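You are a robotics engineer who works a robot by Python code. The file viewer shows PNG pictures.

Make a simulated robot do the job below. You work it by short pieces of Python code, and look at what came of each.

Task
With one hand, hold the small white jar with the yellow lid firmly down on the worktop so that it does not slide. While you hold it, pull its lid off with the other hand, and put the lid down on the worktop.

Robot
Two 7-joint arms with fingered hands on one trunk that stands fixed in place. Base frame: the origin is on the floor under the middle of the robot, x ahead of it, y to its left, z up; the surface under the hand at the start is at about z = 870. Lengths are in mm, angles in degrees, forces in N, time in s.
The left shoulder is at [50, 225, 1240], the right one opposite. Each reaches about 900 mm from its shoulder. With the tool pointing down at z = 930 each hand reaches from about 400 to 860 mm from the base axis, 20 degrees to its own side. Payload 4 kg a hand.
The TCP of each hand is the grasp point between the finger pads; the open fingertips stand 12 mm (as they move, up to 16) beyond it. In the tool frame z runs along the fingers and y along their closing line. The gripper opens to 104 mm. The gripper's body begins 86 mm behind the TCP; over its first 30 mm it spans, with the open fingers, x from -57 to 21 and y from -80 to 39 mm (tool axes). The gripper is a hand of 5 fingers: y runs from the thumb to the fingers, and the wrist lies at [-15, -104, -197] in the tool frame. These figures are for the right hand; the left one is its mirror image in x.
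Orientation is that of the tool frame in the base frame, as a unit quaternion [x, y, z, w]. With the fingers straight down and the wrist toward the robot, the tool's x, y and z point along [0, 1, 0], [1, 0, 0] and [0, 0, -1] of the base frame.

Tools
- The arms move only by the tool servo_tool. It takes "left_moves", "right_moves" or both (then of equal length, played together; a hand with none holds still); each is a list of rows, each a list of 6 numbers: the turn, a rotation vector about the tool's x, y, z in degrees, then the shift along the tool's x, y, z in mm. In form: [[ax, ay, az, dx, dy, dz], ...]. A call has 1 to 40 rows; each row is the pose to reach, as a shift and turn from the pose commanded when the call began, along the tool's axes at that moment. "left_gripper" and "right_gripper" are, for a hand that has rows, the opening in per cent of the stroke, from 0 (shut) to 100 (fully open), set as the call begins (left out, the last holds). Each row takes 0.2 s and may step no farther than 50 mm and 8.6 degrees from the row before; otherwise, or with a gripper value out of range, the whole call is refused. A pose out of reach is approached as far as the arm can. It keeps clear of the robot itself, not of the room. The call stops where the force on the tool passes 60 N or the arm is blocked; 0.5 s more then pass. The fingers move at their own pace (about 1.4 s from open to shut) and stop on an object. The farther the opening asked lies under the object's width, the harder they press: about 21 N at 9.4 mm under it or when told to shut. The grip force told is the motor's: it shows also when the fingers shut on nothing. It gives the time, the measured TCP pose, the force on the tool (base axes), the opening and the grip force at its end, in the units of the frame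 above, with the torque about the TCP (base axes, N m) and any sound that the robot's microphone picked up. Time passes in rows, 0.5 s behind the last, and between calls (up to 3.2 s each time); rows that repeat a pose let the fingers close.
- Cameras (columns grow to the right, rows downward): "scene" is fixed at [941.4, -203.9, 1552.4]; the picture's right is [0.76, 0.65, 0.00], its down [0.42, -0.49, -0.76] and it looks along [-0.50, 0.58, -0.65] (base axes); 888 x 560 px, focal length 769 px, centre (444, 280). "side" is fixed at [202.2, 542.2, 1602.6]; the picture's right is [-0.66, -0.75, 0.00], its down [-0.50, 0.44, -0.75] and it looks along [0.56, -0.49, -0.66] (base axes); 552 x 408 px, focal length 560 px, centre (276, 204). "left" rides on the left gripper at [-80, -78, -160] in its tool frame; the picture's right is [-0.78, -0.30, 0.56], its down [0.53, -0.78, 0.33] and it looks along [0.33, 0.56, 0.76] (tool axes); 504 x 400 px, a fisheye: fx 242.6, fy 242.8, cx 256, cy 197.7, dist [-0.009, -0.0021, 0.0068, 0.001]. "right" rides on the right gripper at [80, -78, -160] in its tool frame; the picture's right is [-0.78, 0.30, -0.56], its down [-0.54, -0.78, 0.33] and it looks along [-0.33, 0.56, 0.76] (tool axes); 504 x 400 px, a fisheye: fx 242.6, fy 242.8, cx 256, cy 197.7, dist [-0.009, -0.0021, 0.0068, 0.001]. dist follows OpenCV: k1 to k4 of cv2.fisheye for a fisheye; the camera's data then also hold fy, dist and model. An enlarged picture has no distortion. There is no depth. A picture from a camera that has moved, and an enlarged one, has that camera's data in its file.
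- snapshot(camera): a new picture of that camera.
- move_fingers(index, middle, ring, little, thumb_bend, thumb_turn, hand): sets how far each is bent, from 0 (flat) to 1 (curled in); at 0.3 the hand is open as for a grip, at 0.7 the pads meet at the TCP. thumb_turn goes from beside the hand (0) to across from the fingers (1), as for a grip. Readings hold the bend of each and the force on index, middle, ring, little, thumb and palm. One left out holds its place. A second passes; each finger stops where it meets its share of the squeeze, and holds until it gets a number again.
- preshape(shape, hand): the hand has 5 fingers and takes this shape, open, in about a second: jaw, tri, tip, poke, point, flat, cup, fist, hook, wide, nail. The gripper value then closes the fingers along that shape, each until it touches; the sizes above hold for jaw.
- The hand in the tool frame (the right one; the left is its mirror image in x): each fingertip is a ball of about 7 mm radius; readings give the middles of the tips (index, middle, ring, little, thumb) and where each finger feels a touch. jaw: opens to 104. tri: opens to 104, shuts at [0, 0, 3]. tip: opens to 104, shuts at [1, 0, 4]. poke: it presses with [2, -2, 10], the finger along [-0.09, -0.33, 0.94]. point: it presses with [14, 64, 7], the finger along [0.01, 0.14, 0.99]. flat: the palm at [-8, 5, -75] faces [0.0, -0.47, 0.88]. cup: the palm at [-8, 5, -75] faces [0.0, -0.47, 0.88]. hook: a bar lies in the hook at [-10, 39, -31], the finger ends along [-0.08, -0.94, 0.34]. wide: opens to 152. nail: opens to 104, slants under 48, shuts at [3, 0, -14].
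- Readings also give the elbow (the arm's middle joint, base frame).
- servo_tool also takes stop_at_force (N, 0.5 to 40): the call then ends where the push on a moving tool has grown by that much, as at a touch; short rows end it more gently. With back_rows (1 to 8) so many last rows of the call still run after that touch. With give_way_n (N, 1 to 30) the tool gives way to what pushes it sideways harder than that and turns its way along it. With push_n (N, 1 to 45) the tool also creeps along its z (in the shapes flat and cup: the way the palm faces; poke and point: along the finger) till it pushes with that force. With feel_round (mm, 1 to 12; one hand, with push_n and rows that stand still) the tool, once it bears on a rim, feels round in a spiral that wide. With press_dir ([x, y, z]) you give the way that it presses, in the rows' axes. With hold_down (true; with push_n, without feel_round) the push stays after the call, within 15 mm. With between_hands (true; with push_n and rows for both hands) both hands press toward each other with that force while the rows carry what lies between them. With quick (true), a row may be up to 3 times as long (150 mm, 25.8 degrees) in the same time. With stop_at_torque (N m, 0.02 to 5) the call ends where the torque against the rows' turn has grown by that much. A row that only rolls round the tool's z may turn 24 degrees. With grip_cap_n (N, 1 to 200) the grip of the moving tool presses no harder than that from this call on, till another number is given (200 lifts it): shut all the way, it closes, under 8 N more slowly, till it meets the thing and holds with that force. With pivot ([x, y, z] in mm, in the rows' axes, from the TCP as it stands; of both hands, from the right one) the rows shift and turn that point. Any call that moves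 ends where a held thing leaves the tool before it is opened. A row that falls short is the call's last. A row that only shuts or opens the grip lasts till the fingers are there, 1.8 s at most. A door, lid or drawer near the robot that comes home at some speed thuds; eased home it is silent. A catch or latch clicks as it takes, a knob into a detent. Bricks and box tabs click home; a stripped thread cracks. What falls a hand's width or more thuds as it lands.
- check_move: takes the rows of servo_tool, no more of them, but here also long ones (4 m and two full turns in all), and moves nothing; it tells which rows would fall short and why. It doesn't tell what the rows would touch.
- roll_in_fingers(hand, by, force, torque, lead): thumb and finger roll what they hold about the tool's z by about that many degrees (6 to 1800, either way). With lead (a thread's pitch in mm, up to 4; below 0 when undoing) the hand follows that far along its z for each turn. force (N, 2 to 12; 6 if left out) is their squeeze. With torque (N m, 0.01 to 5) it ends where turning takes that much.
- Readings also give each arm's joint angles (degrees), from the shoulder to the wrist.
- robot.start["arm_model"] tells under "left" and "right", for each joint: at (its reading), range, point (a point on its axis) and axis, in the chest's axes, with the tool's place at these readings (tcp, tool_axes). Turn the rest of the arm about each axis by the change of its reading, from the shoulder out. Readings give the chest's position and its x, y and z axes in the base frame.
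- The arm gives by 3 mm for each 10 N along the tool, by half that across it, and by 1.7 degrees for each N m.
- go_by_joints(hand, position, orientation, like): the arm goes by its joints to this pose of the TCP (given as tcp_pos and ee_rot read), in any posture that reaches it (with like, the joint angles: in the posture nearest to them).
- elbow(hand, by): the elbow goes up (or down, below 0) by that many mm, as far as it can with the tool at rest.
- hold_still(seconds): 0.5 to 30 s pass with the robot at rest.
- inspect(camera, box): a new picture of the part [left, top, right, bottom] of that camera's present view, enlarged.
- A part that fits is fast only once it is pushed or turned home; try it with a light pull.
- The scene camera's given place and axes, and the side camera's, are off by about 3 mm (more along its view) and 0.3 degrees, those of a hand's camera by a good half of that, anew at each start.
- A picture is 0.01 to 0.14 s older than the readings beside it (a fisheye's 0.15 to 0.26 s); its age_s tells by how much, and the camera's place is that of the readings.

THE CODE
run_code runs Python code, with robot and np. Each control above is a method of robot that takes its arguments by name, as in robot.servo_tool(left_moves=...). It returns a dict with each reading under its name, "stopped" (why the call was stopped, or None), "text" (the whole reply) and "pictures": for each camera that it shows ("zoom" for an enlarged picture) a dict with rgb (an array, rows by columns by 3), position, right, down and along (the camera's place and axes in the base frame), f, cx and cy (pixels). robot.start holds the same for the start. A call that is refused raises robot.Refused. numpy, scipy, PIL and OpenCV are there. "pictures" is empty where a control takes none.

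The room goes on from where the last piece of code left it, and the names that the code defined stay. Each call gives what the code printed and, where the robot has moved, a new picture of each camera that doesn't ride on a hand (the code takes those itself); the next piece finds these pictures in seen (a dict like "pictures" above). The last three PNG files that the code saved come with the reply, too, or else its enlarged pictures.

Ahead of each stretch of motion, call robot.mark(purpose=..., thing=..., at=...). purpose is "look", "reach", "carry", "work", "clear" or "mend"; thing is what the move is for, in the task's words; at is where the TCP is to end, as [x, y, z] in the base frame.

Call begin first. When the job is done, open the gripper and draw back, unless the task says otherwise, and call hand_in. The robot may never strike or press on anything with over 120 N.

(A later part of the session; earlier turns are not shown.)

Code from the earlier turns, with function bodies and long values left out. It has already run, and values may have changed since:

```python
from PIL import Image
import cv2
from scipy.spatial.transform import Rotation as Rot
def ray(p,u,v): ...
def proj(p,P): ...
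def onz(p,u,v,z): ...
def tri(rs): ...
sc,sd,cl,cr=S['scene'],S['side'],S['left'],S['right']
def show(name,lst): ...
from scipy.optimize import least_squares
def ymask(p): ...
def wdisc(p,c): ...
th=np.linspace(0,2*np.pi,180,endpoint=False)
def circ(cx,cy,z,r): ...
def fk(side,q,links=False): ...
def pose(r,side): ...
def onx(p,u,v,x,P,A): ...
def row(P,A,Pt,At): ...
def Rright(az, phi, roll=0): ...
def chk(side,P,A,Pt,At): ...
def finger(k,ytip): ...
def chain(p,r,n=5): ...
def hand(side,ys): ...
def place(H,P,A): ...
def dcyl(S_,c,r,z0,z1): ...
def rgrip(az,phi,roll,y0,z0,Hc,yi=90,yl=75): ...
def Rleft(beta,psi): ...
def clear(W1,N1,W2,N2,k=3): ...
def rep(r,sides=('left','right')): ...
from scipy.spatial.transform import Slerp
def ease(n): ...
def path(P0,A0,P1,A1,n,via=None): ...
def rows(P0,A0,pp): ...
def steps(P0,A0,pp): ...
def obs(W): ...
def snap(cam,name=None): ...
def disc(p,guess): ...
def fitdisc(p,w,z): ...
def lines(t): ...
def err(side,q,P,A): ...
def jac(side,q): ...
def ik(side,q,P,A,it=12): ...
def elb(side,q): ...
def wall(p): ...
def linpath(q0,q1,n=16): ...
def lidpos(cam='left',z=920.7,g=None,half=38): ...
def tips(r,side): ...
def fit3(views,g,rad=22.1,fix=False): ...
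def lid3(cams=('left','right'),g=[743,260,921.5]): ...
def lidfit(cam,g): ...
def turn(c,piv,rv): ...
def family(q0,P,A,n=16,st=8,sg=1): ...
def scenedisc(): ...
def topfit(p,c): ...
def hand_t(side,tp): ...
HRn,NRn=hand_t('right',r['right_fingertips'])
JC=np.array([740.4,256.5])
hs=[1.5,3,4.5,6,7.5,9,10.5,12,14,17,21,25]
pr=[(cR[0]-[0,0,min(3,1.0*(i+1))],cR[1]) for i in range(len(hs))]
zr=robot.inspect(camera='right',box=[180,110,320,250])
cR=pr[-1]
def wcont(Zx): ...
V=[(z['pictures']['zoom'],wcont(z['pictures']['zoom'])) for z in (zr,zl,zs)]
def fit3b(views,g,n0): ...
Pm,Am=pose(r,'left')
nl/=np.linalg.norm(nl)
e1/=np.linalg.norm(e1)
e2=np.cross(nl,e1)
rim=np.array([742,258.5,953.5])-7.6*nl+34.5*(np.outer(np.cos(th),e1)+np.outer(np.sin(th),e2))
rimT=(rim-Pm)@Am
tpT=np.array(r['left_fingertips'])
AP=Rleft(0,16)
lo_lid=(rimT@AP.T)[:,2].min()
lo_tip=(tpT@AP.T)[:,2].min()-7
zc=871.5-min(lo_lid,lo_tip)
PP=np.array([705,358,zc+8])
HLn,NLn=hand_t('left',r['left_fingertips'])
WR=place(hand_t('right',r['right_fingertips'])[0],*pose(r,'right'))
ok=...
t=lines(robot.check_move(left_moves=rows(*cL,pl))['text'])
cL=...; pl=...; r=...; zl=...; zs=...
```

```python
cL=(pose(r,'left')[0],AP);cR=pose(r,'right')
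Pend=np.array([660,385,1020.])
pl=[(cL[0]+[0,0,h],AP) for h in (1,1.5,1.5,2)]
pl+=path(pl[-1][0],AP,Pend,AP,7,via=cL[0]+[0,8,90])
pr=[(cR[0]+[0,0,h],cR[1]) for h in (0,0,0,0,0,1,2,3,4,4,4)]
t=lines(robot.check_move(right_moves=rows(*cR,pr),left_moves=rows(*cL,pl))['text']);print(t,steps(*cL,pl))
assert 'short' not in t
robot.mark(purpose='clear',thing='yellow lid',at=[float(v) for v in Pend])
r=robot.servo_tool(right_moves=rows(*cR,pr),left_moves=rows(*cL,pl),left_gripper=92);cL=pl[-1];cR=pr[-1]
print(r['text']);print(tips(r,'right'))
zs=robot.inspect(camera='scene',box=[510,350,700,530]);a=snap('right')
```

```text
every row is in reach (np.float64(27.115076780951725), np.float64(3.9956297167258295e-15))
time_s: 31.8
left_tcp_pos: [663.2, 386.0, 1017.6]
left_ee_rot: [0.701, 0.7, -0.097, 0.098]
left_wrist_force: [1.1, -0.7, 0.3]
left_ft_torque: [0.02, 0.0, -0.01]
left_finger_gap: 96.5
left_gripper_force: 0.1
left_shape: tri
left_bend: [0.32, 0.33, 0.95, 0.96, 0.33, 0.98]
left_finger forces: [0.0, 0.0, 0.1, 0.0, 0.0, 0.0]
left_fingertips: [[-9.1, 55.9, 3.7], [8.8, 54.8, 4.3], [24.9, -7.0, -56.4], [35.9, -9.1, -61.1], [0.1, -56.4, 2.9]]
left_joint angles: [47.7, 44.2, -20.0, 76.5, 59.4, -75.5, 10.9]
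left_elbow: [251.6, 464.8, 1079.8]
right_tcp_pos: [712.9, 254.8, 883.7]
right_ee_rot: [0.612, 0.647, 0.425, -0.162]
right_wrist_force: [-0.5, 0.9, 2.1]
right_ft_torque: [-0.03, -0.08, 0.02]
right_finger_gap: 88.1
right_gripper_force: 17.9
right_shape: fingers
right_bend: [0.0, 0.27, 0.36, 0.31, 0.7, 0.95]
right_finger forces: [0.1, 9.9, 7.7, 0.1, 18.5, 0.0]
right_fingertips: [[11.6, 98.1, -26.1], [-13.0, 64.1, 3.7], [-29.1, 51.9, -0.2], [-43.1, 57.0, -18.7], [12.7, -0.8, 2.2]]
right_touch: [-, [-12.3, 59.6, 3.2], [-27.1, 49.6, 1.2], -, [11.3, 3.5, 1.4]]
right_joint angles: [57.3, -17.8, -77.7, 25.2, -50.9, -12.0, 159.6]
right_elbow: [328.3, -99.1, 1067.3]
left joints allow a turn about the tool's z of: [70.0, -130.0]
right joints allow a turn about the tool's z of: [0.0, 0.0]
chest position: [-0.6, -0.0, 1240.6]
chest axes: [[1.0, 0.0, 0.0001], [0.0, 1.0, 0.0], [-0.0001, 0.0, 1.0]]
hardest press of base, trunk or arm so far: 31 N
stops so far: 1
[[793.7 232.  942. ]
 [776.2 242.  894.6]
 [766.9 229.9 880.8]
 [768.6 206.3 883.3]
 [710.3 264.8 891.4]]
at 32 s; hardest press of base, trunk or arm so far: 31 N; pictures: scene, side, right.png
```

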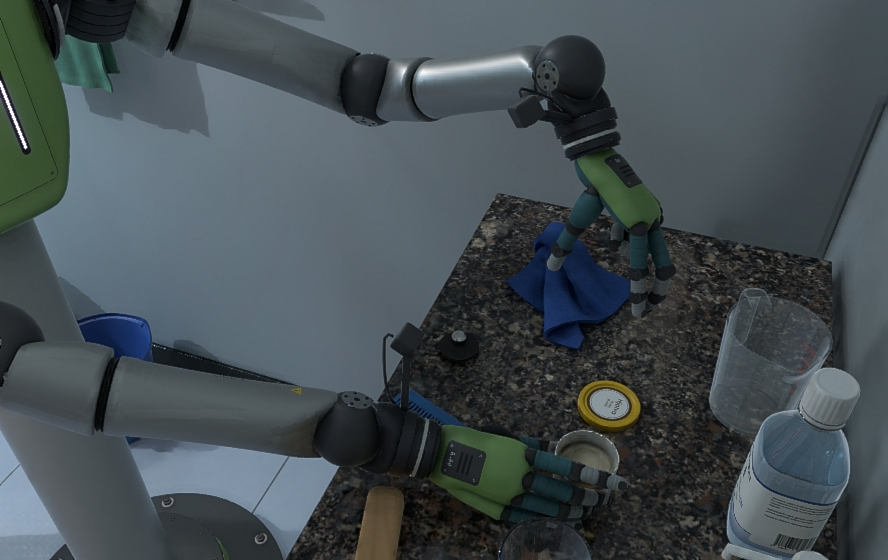

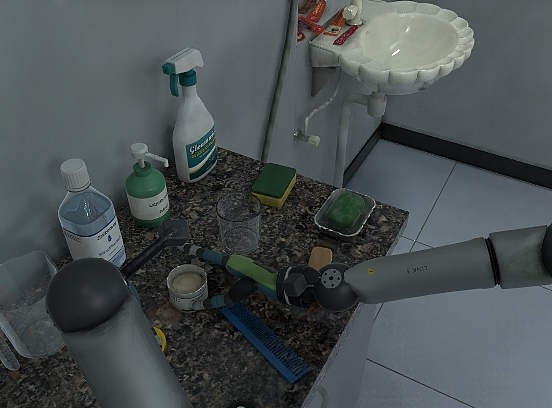

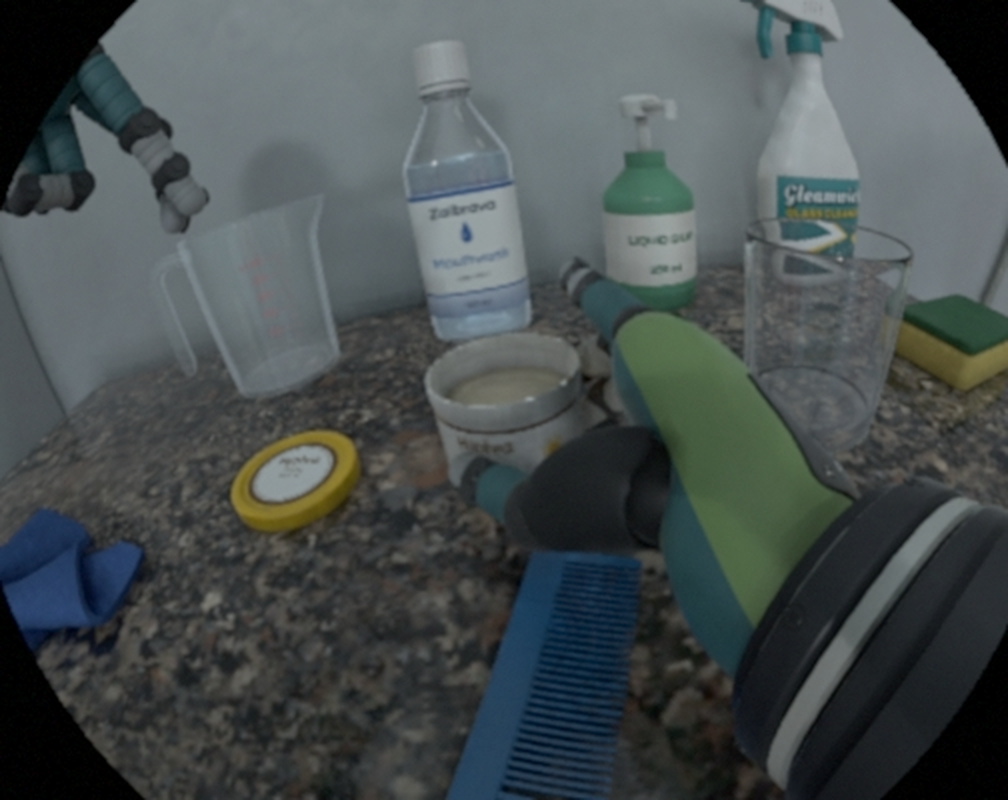

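```python
robot.mark(purpose='clear',thing='small white jar',at=[620,150,1050])
r=robot.move_fingers(hand='right',middle=0.18,ring=0.22,thumb_bend=0.63)
rep(r,('right',));print(tips(r,'right'))
cR=pose(r,'right');HRn,NRn=hand_t('right',r['right_fingertips'])
PE=np.array([620,150,1050.]);AE=Rright(62,48,8)
p1=cR[0]+[-5,-5,42]
pr=[(cR[0]+[-1,-1,8],cR[1]),(cR[0]+[-3,-3,23],cR[1]),(p1,cR[1])]
sl=Slerp([0,1],Rot.from_matrix([cR[1],AE]));via=p1+[-10,-10,85]
for s in (0.14,0.3,0.47,0.64,0.79,0.91,1.0): pr.append((p1*(1-s)**2+2*s*(1-s)*via+PE*s*s,sl(s*s*(3-2*s)).as_matrix()))
for p,a in pr:
    W1=place(HRn,p,a);print(p.round(),dcyl(W1,np.array([741.5,257.]),31.5,870,921).min().round(1),obs(W1)['glass'])
print(steps(*cR,pr),lines(robot.check_move(right_moves=rows(*cR,pr))['text']))
a=snap('right')
```

```text
t 33.0 stopped None
right {'tcp_pos': [713.3, 254.6, 883.8], 'ee_rot': [0.612, 0.647, 0.425, -0.163], 'wrist_force': [-0.2, 1.0, 0.8], 'mean force': [0.15, -0.13, 1.24], 'ft_torque': [0.04, 0.02, -0.01], 'finger_gap': 102.1, 'gripper_force': 0.4, 'shape': 'fingers', 'bend': [0.0, 0.18, 0.22, 0.31, 0.4, 0.99], 'finger forces': [0.1, 0.1, 0.0, 0.0, 1.3, 0.1], 'fingertips': [[11.6, 98.1, -26.1], [-12.2, 80.0, -1.0], [-30.0, 70.3, -3.7], [-43.1, 57.0, -18.7], [4.1, -14.7, 1.8]], 'touch': [None, None, None, None, [-2.4, -15.1, 10.7]], 'joint angles': [57.3, -17.8, -77.7, 25.2, -50.8, -11.9, 159.6]}
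[[794.2 231.8 941.9]
 [789.8 237.1 903.5]
 [783.5 224.5 888.7]
 [769.1 206.2 883.2]
 [699.4 260.2 880.6]]
[712. 254. 892.] 4.2 33
[710. 252. 907.] 6.1 33
[708. 250. 926.] 8.2 32
[704. 245. 949.] 24.3 31
[696. 236. 973.] 49.8 31
[684. 223. 996.] 76.5 36
[ 668.  204. 1016.] 103.4 48
[ 650.  184. 1032.] 130.9 64
[ 634.  165. 1043.] 153.3 81
[ 620.  150. 1050.] 171.5 96
(np.float64(31.8588962289358), np.float64(6.2048249132786975)) every row is in reach
at 33 s; hardest press of base, trunk or arm so far: 31 N; pictures: scene, side, right.png
```

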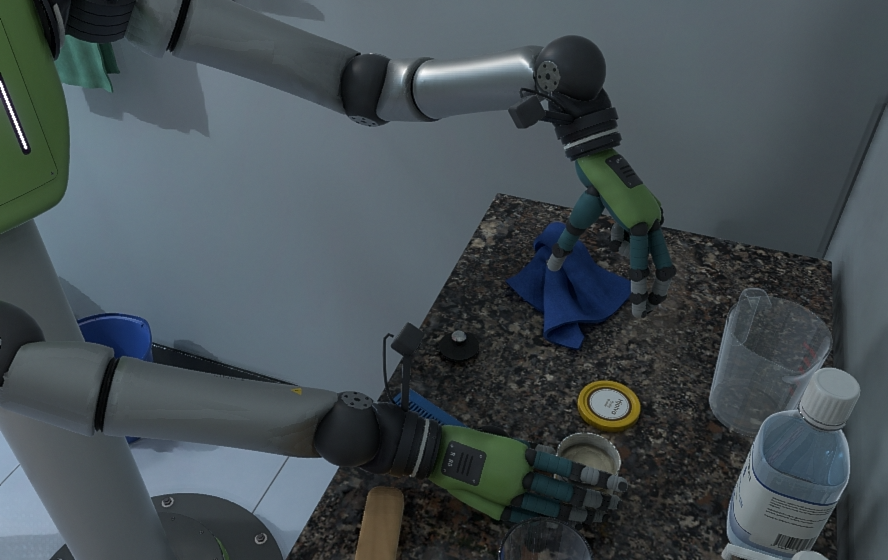

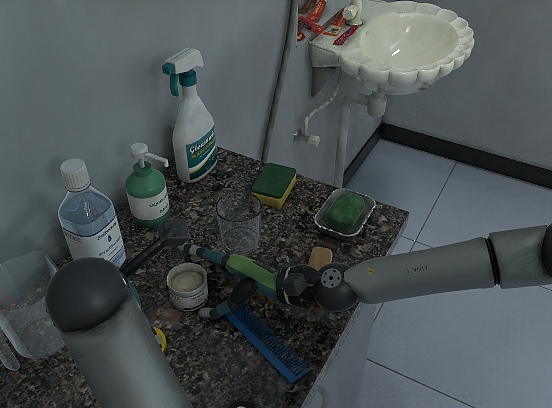

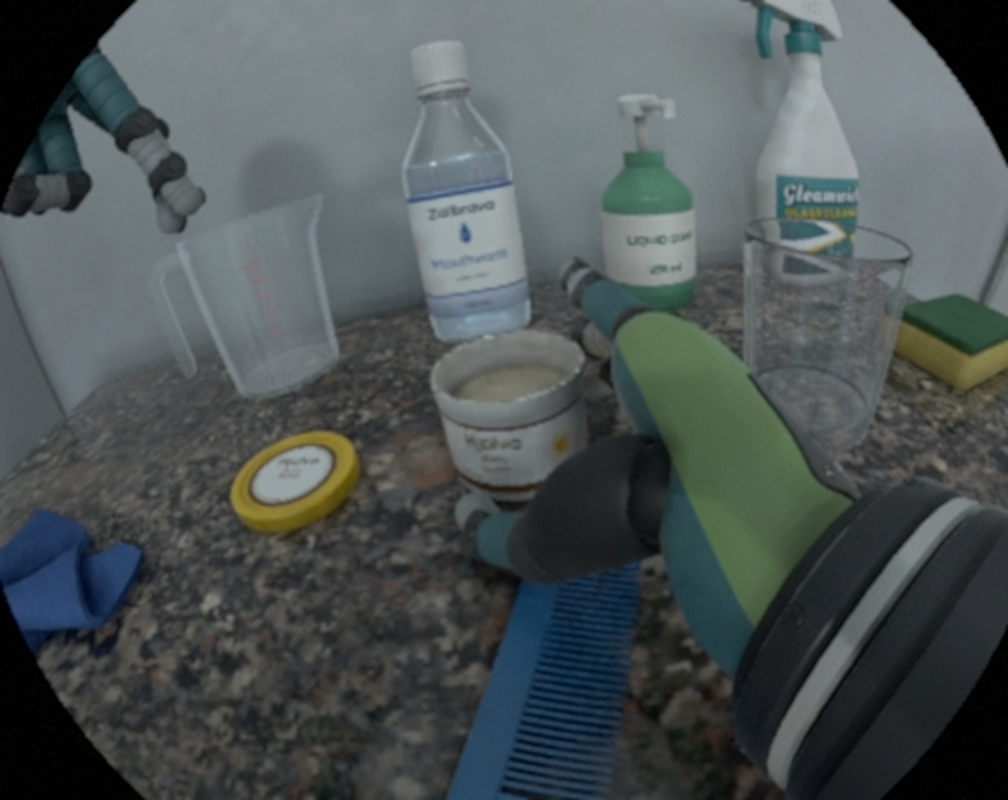

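```python
robot.mark(purpose='clear',thing='small white jar',at=[620,150,1050])
r=robot.servo_tool(right_moves=rows(*cR,pr));cR=pr[-1]
print(r['text'])
s1=robot.snapshot(camera='scene')['pictures']['scene']['rgb'];s2=robot.snapshot(camera='side')['pictures']['side']['rgb']
Image.fromarray(np.hstack([sc['rgb'][170:,330:],s1[170:,330:]])).resize((1674,585),Image.LANCZOS).save('cmp.png')
Zf=robot.inspect(camera='scene',box=[510,360,700,530])['pictures']['zoom'];Image.fromarray(Zf['rgb']).save('fin.png')
print('lid',fit3b([(Zf,wcont(Zf))],[708,352,879],[0,0]))
a=snap('right')
```

```text
time_s: 35.5
left_tcp_pos: [663.4, 385.9, 1017.3]
left_ee_rot: [0.701, 0.7, -0.098, 0.098]
left_wrist_force: [-0.6, 0.0, 0.4]
left_ft_torque: [0.02, 0.0, 0.01]
left_finger_gap: 96.5
left_gripper_force: 0.1
left_shape: tri
left_bend: [0.32, 0.33, 0.95, 0.96, 0.33, 0.98]
left_finger forces: [0.1, 0.0, 0.0, 0.0, 0.0, 0.0]
left_fingertips: [[-9.1, 55.9, 3.7], [8.8, 54.8, 4.3], [24.9, -7.0, -56.4], [35.9, -9.1, -61.1], [0.1, -56.4, 2.9]]
left_joint angles: [47.7, 44.2, -20.0, 76.5, 59.5, -75.6, 10.9]
left_elbow: [251.6, 464.8, 1079.8]
right_tcp_pos: [618.2, 151.4, 1049.2]
right_ee_rot: [0.765, 0.535, 0.319, -0.164]
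right_wrist_force: [-0.1, 0.1, -0.6]
right_ft_torque: [-0.04, 0.05, 0.0]
right_finger_gap: 105.5
right_gripper_force: 0.1
right_shape: fingers
right_bend: [0.0, 0.18, 0.22, 0.31, 0.43, 1.0]
right_finger forces: [0.0, 0.0, 0.0, 0.1, 0.0, 0.0]
right_fingertips: [[11.6, 98.1, -26.1], [-10.9, 78.3, -1.6], [-30.0, 70.3, -3.7], [-43.1, 57.0, -18.7], [3.0, -18.3, 2.2]]
right_joint angles: [78.5, 9.2, -86.9, 91.9, 24.2, -70.1, 126.4]
right_elbow: [391.1, -260.7, 1172.7]
right joints allow a turn about the tool's z of: [110.0, -360.0]
chest position: [0.2, 0.7, 1240.7]
chest axes: [[1.0, 0.0001, -0.0001], [-0.0001, 1.0, -0.0001], [0.0001, 0.0001, 1.0]]
hardest press of base, trunk or arm so far: 31 N
stops so far: 1
lid (array([707.7, 359.4, 877.7]), array([-0.003,  0.002,  1.   ]), np.float64(0.2), np.float64(0.08))
at 35 s; hardest press of base, trunk or arm so far: 31 N; pictures: scene, side, cmp.png, fin.png, right.png
```

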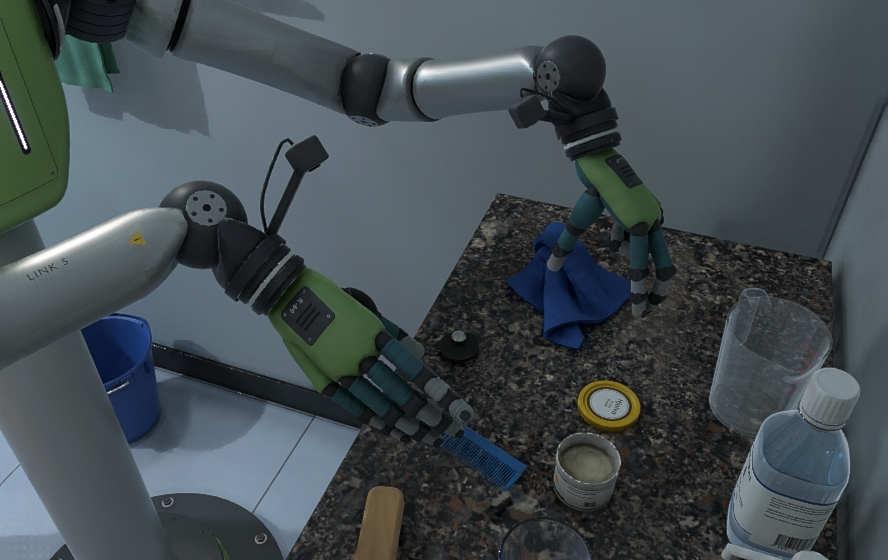

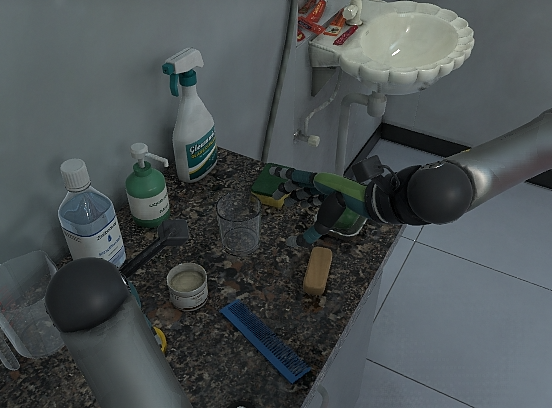

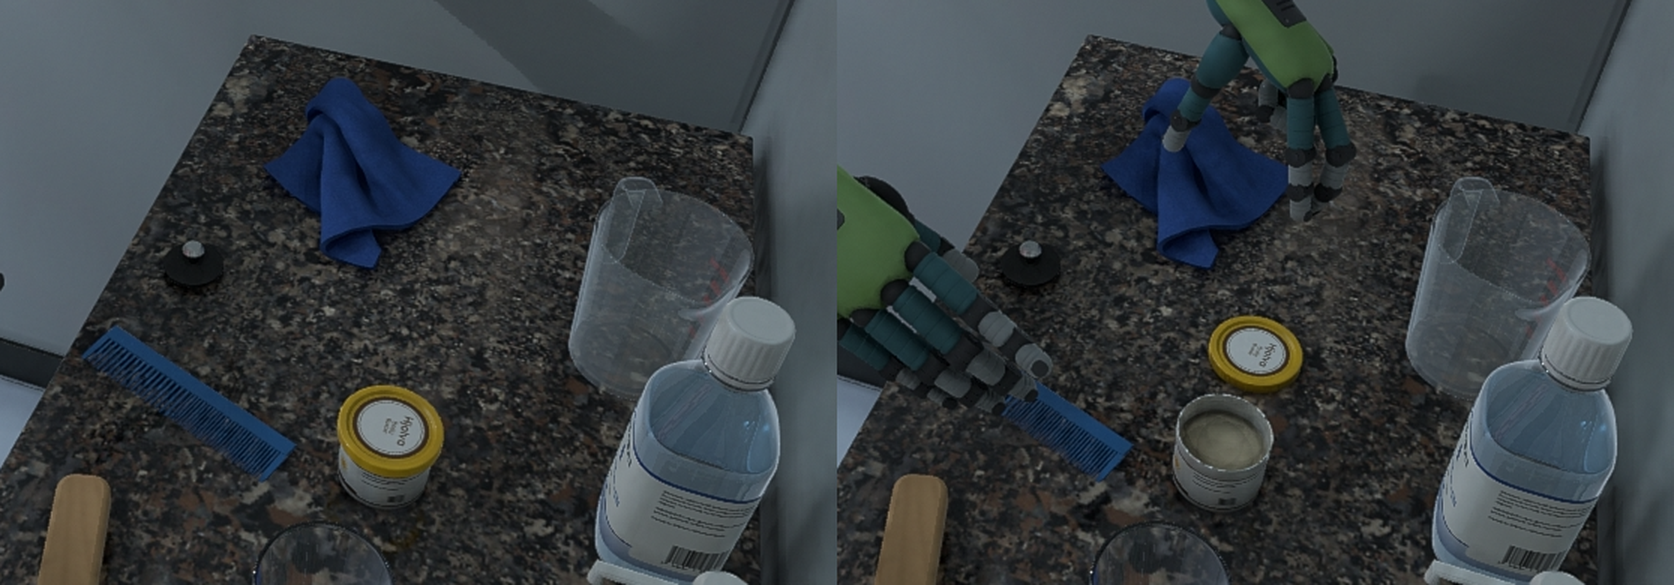

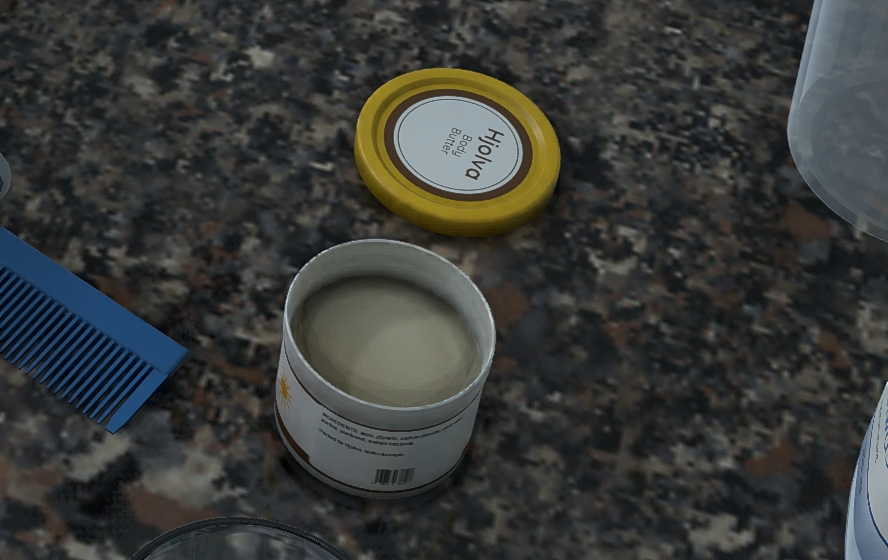

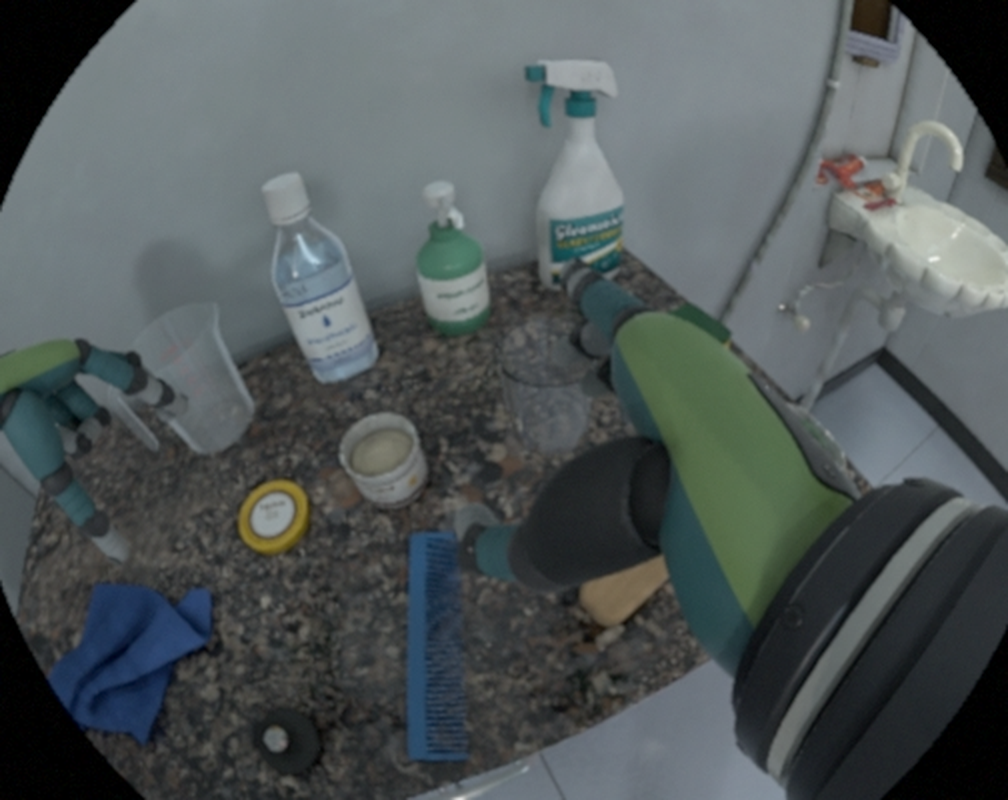

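Request:
hand_in()

```text
Handed in.
```

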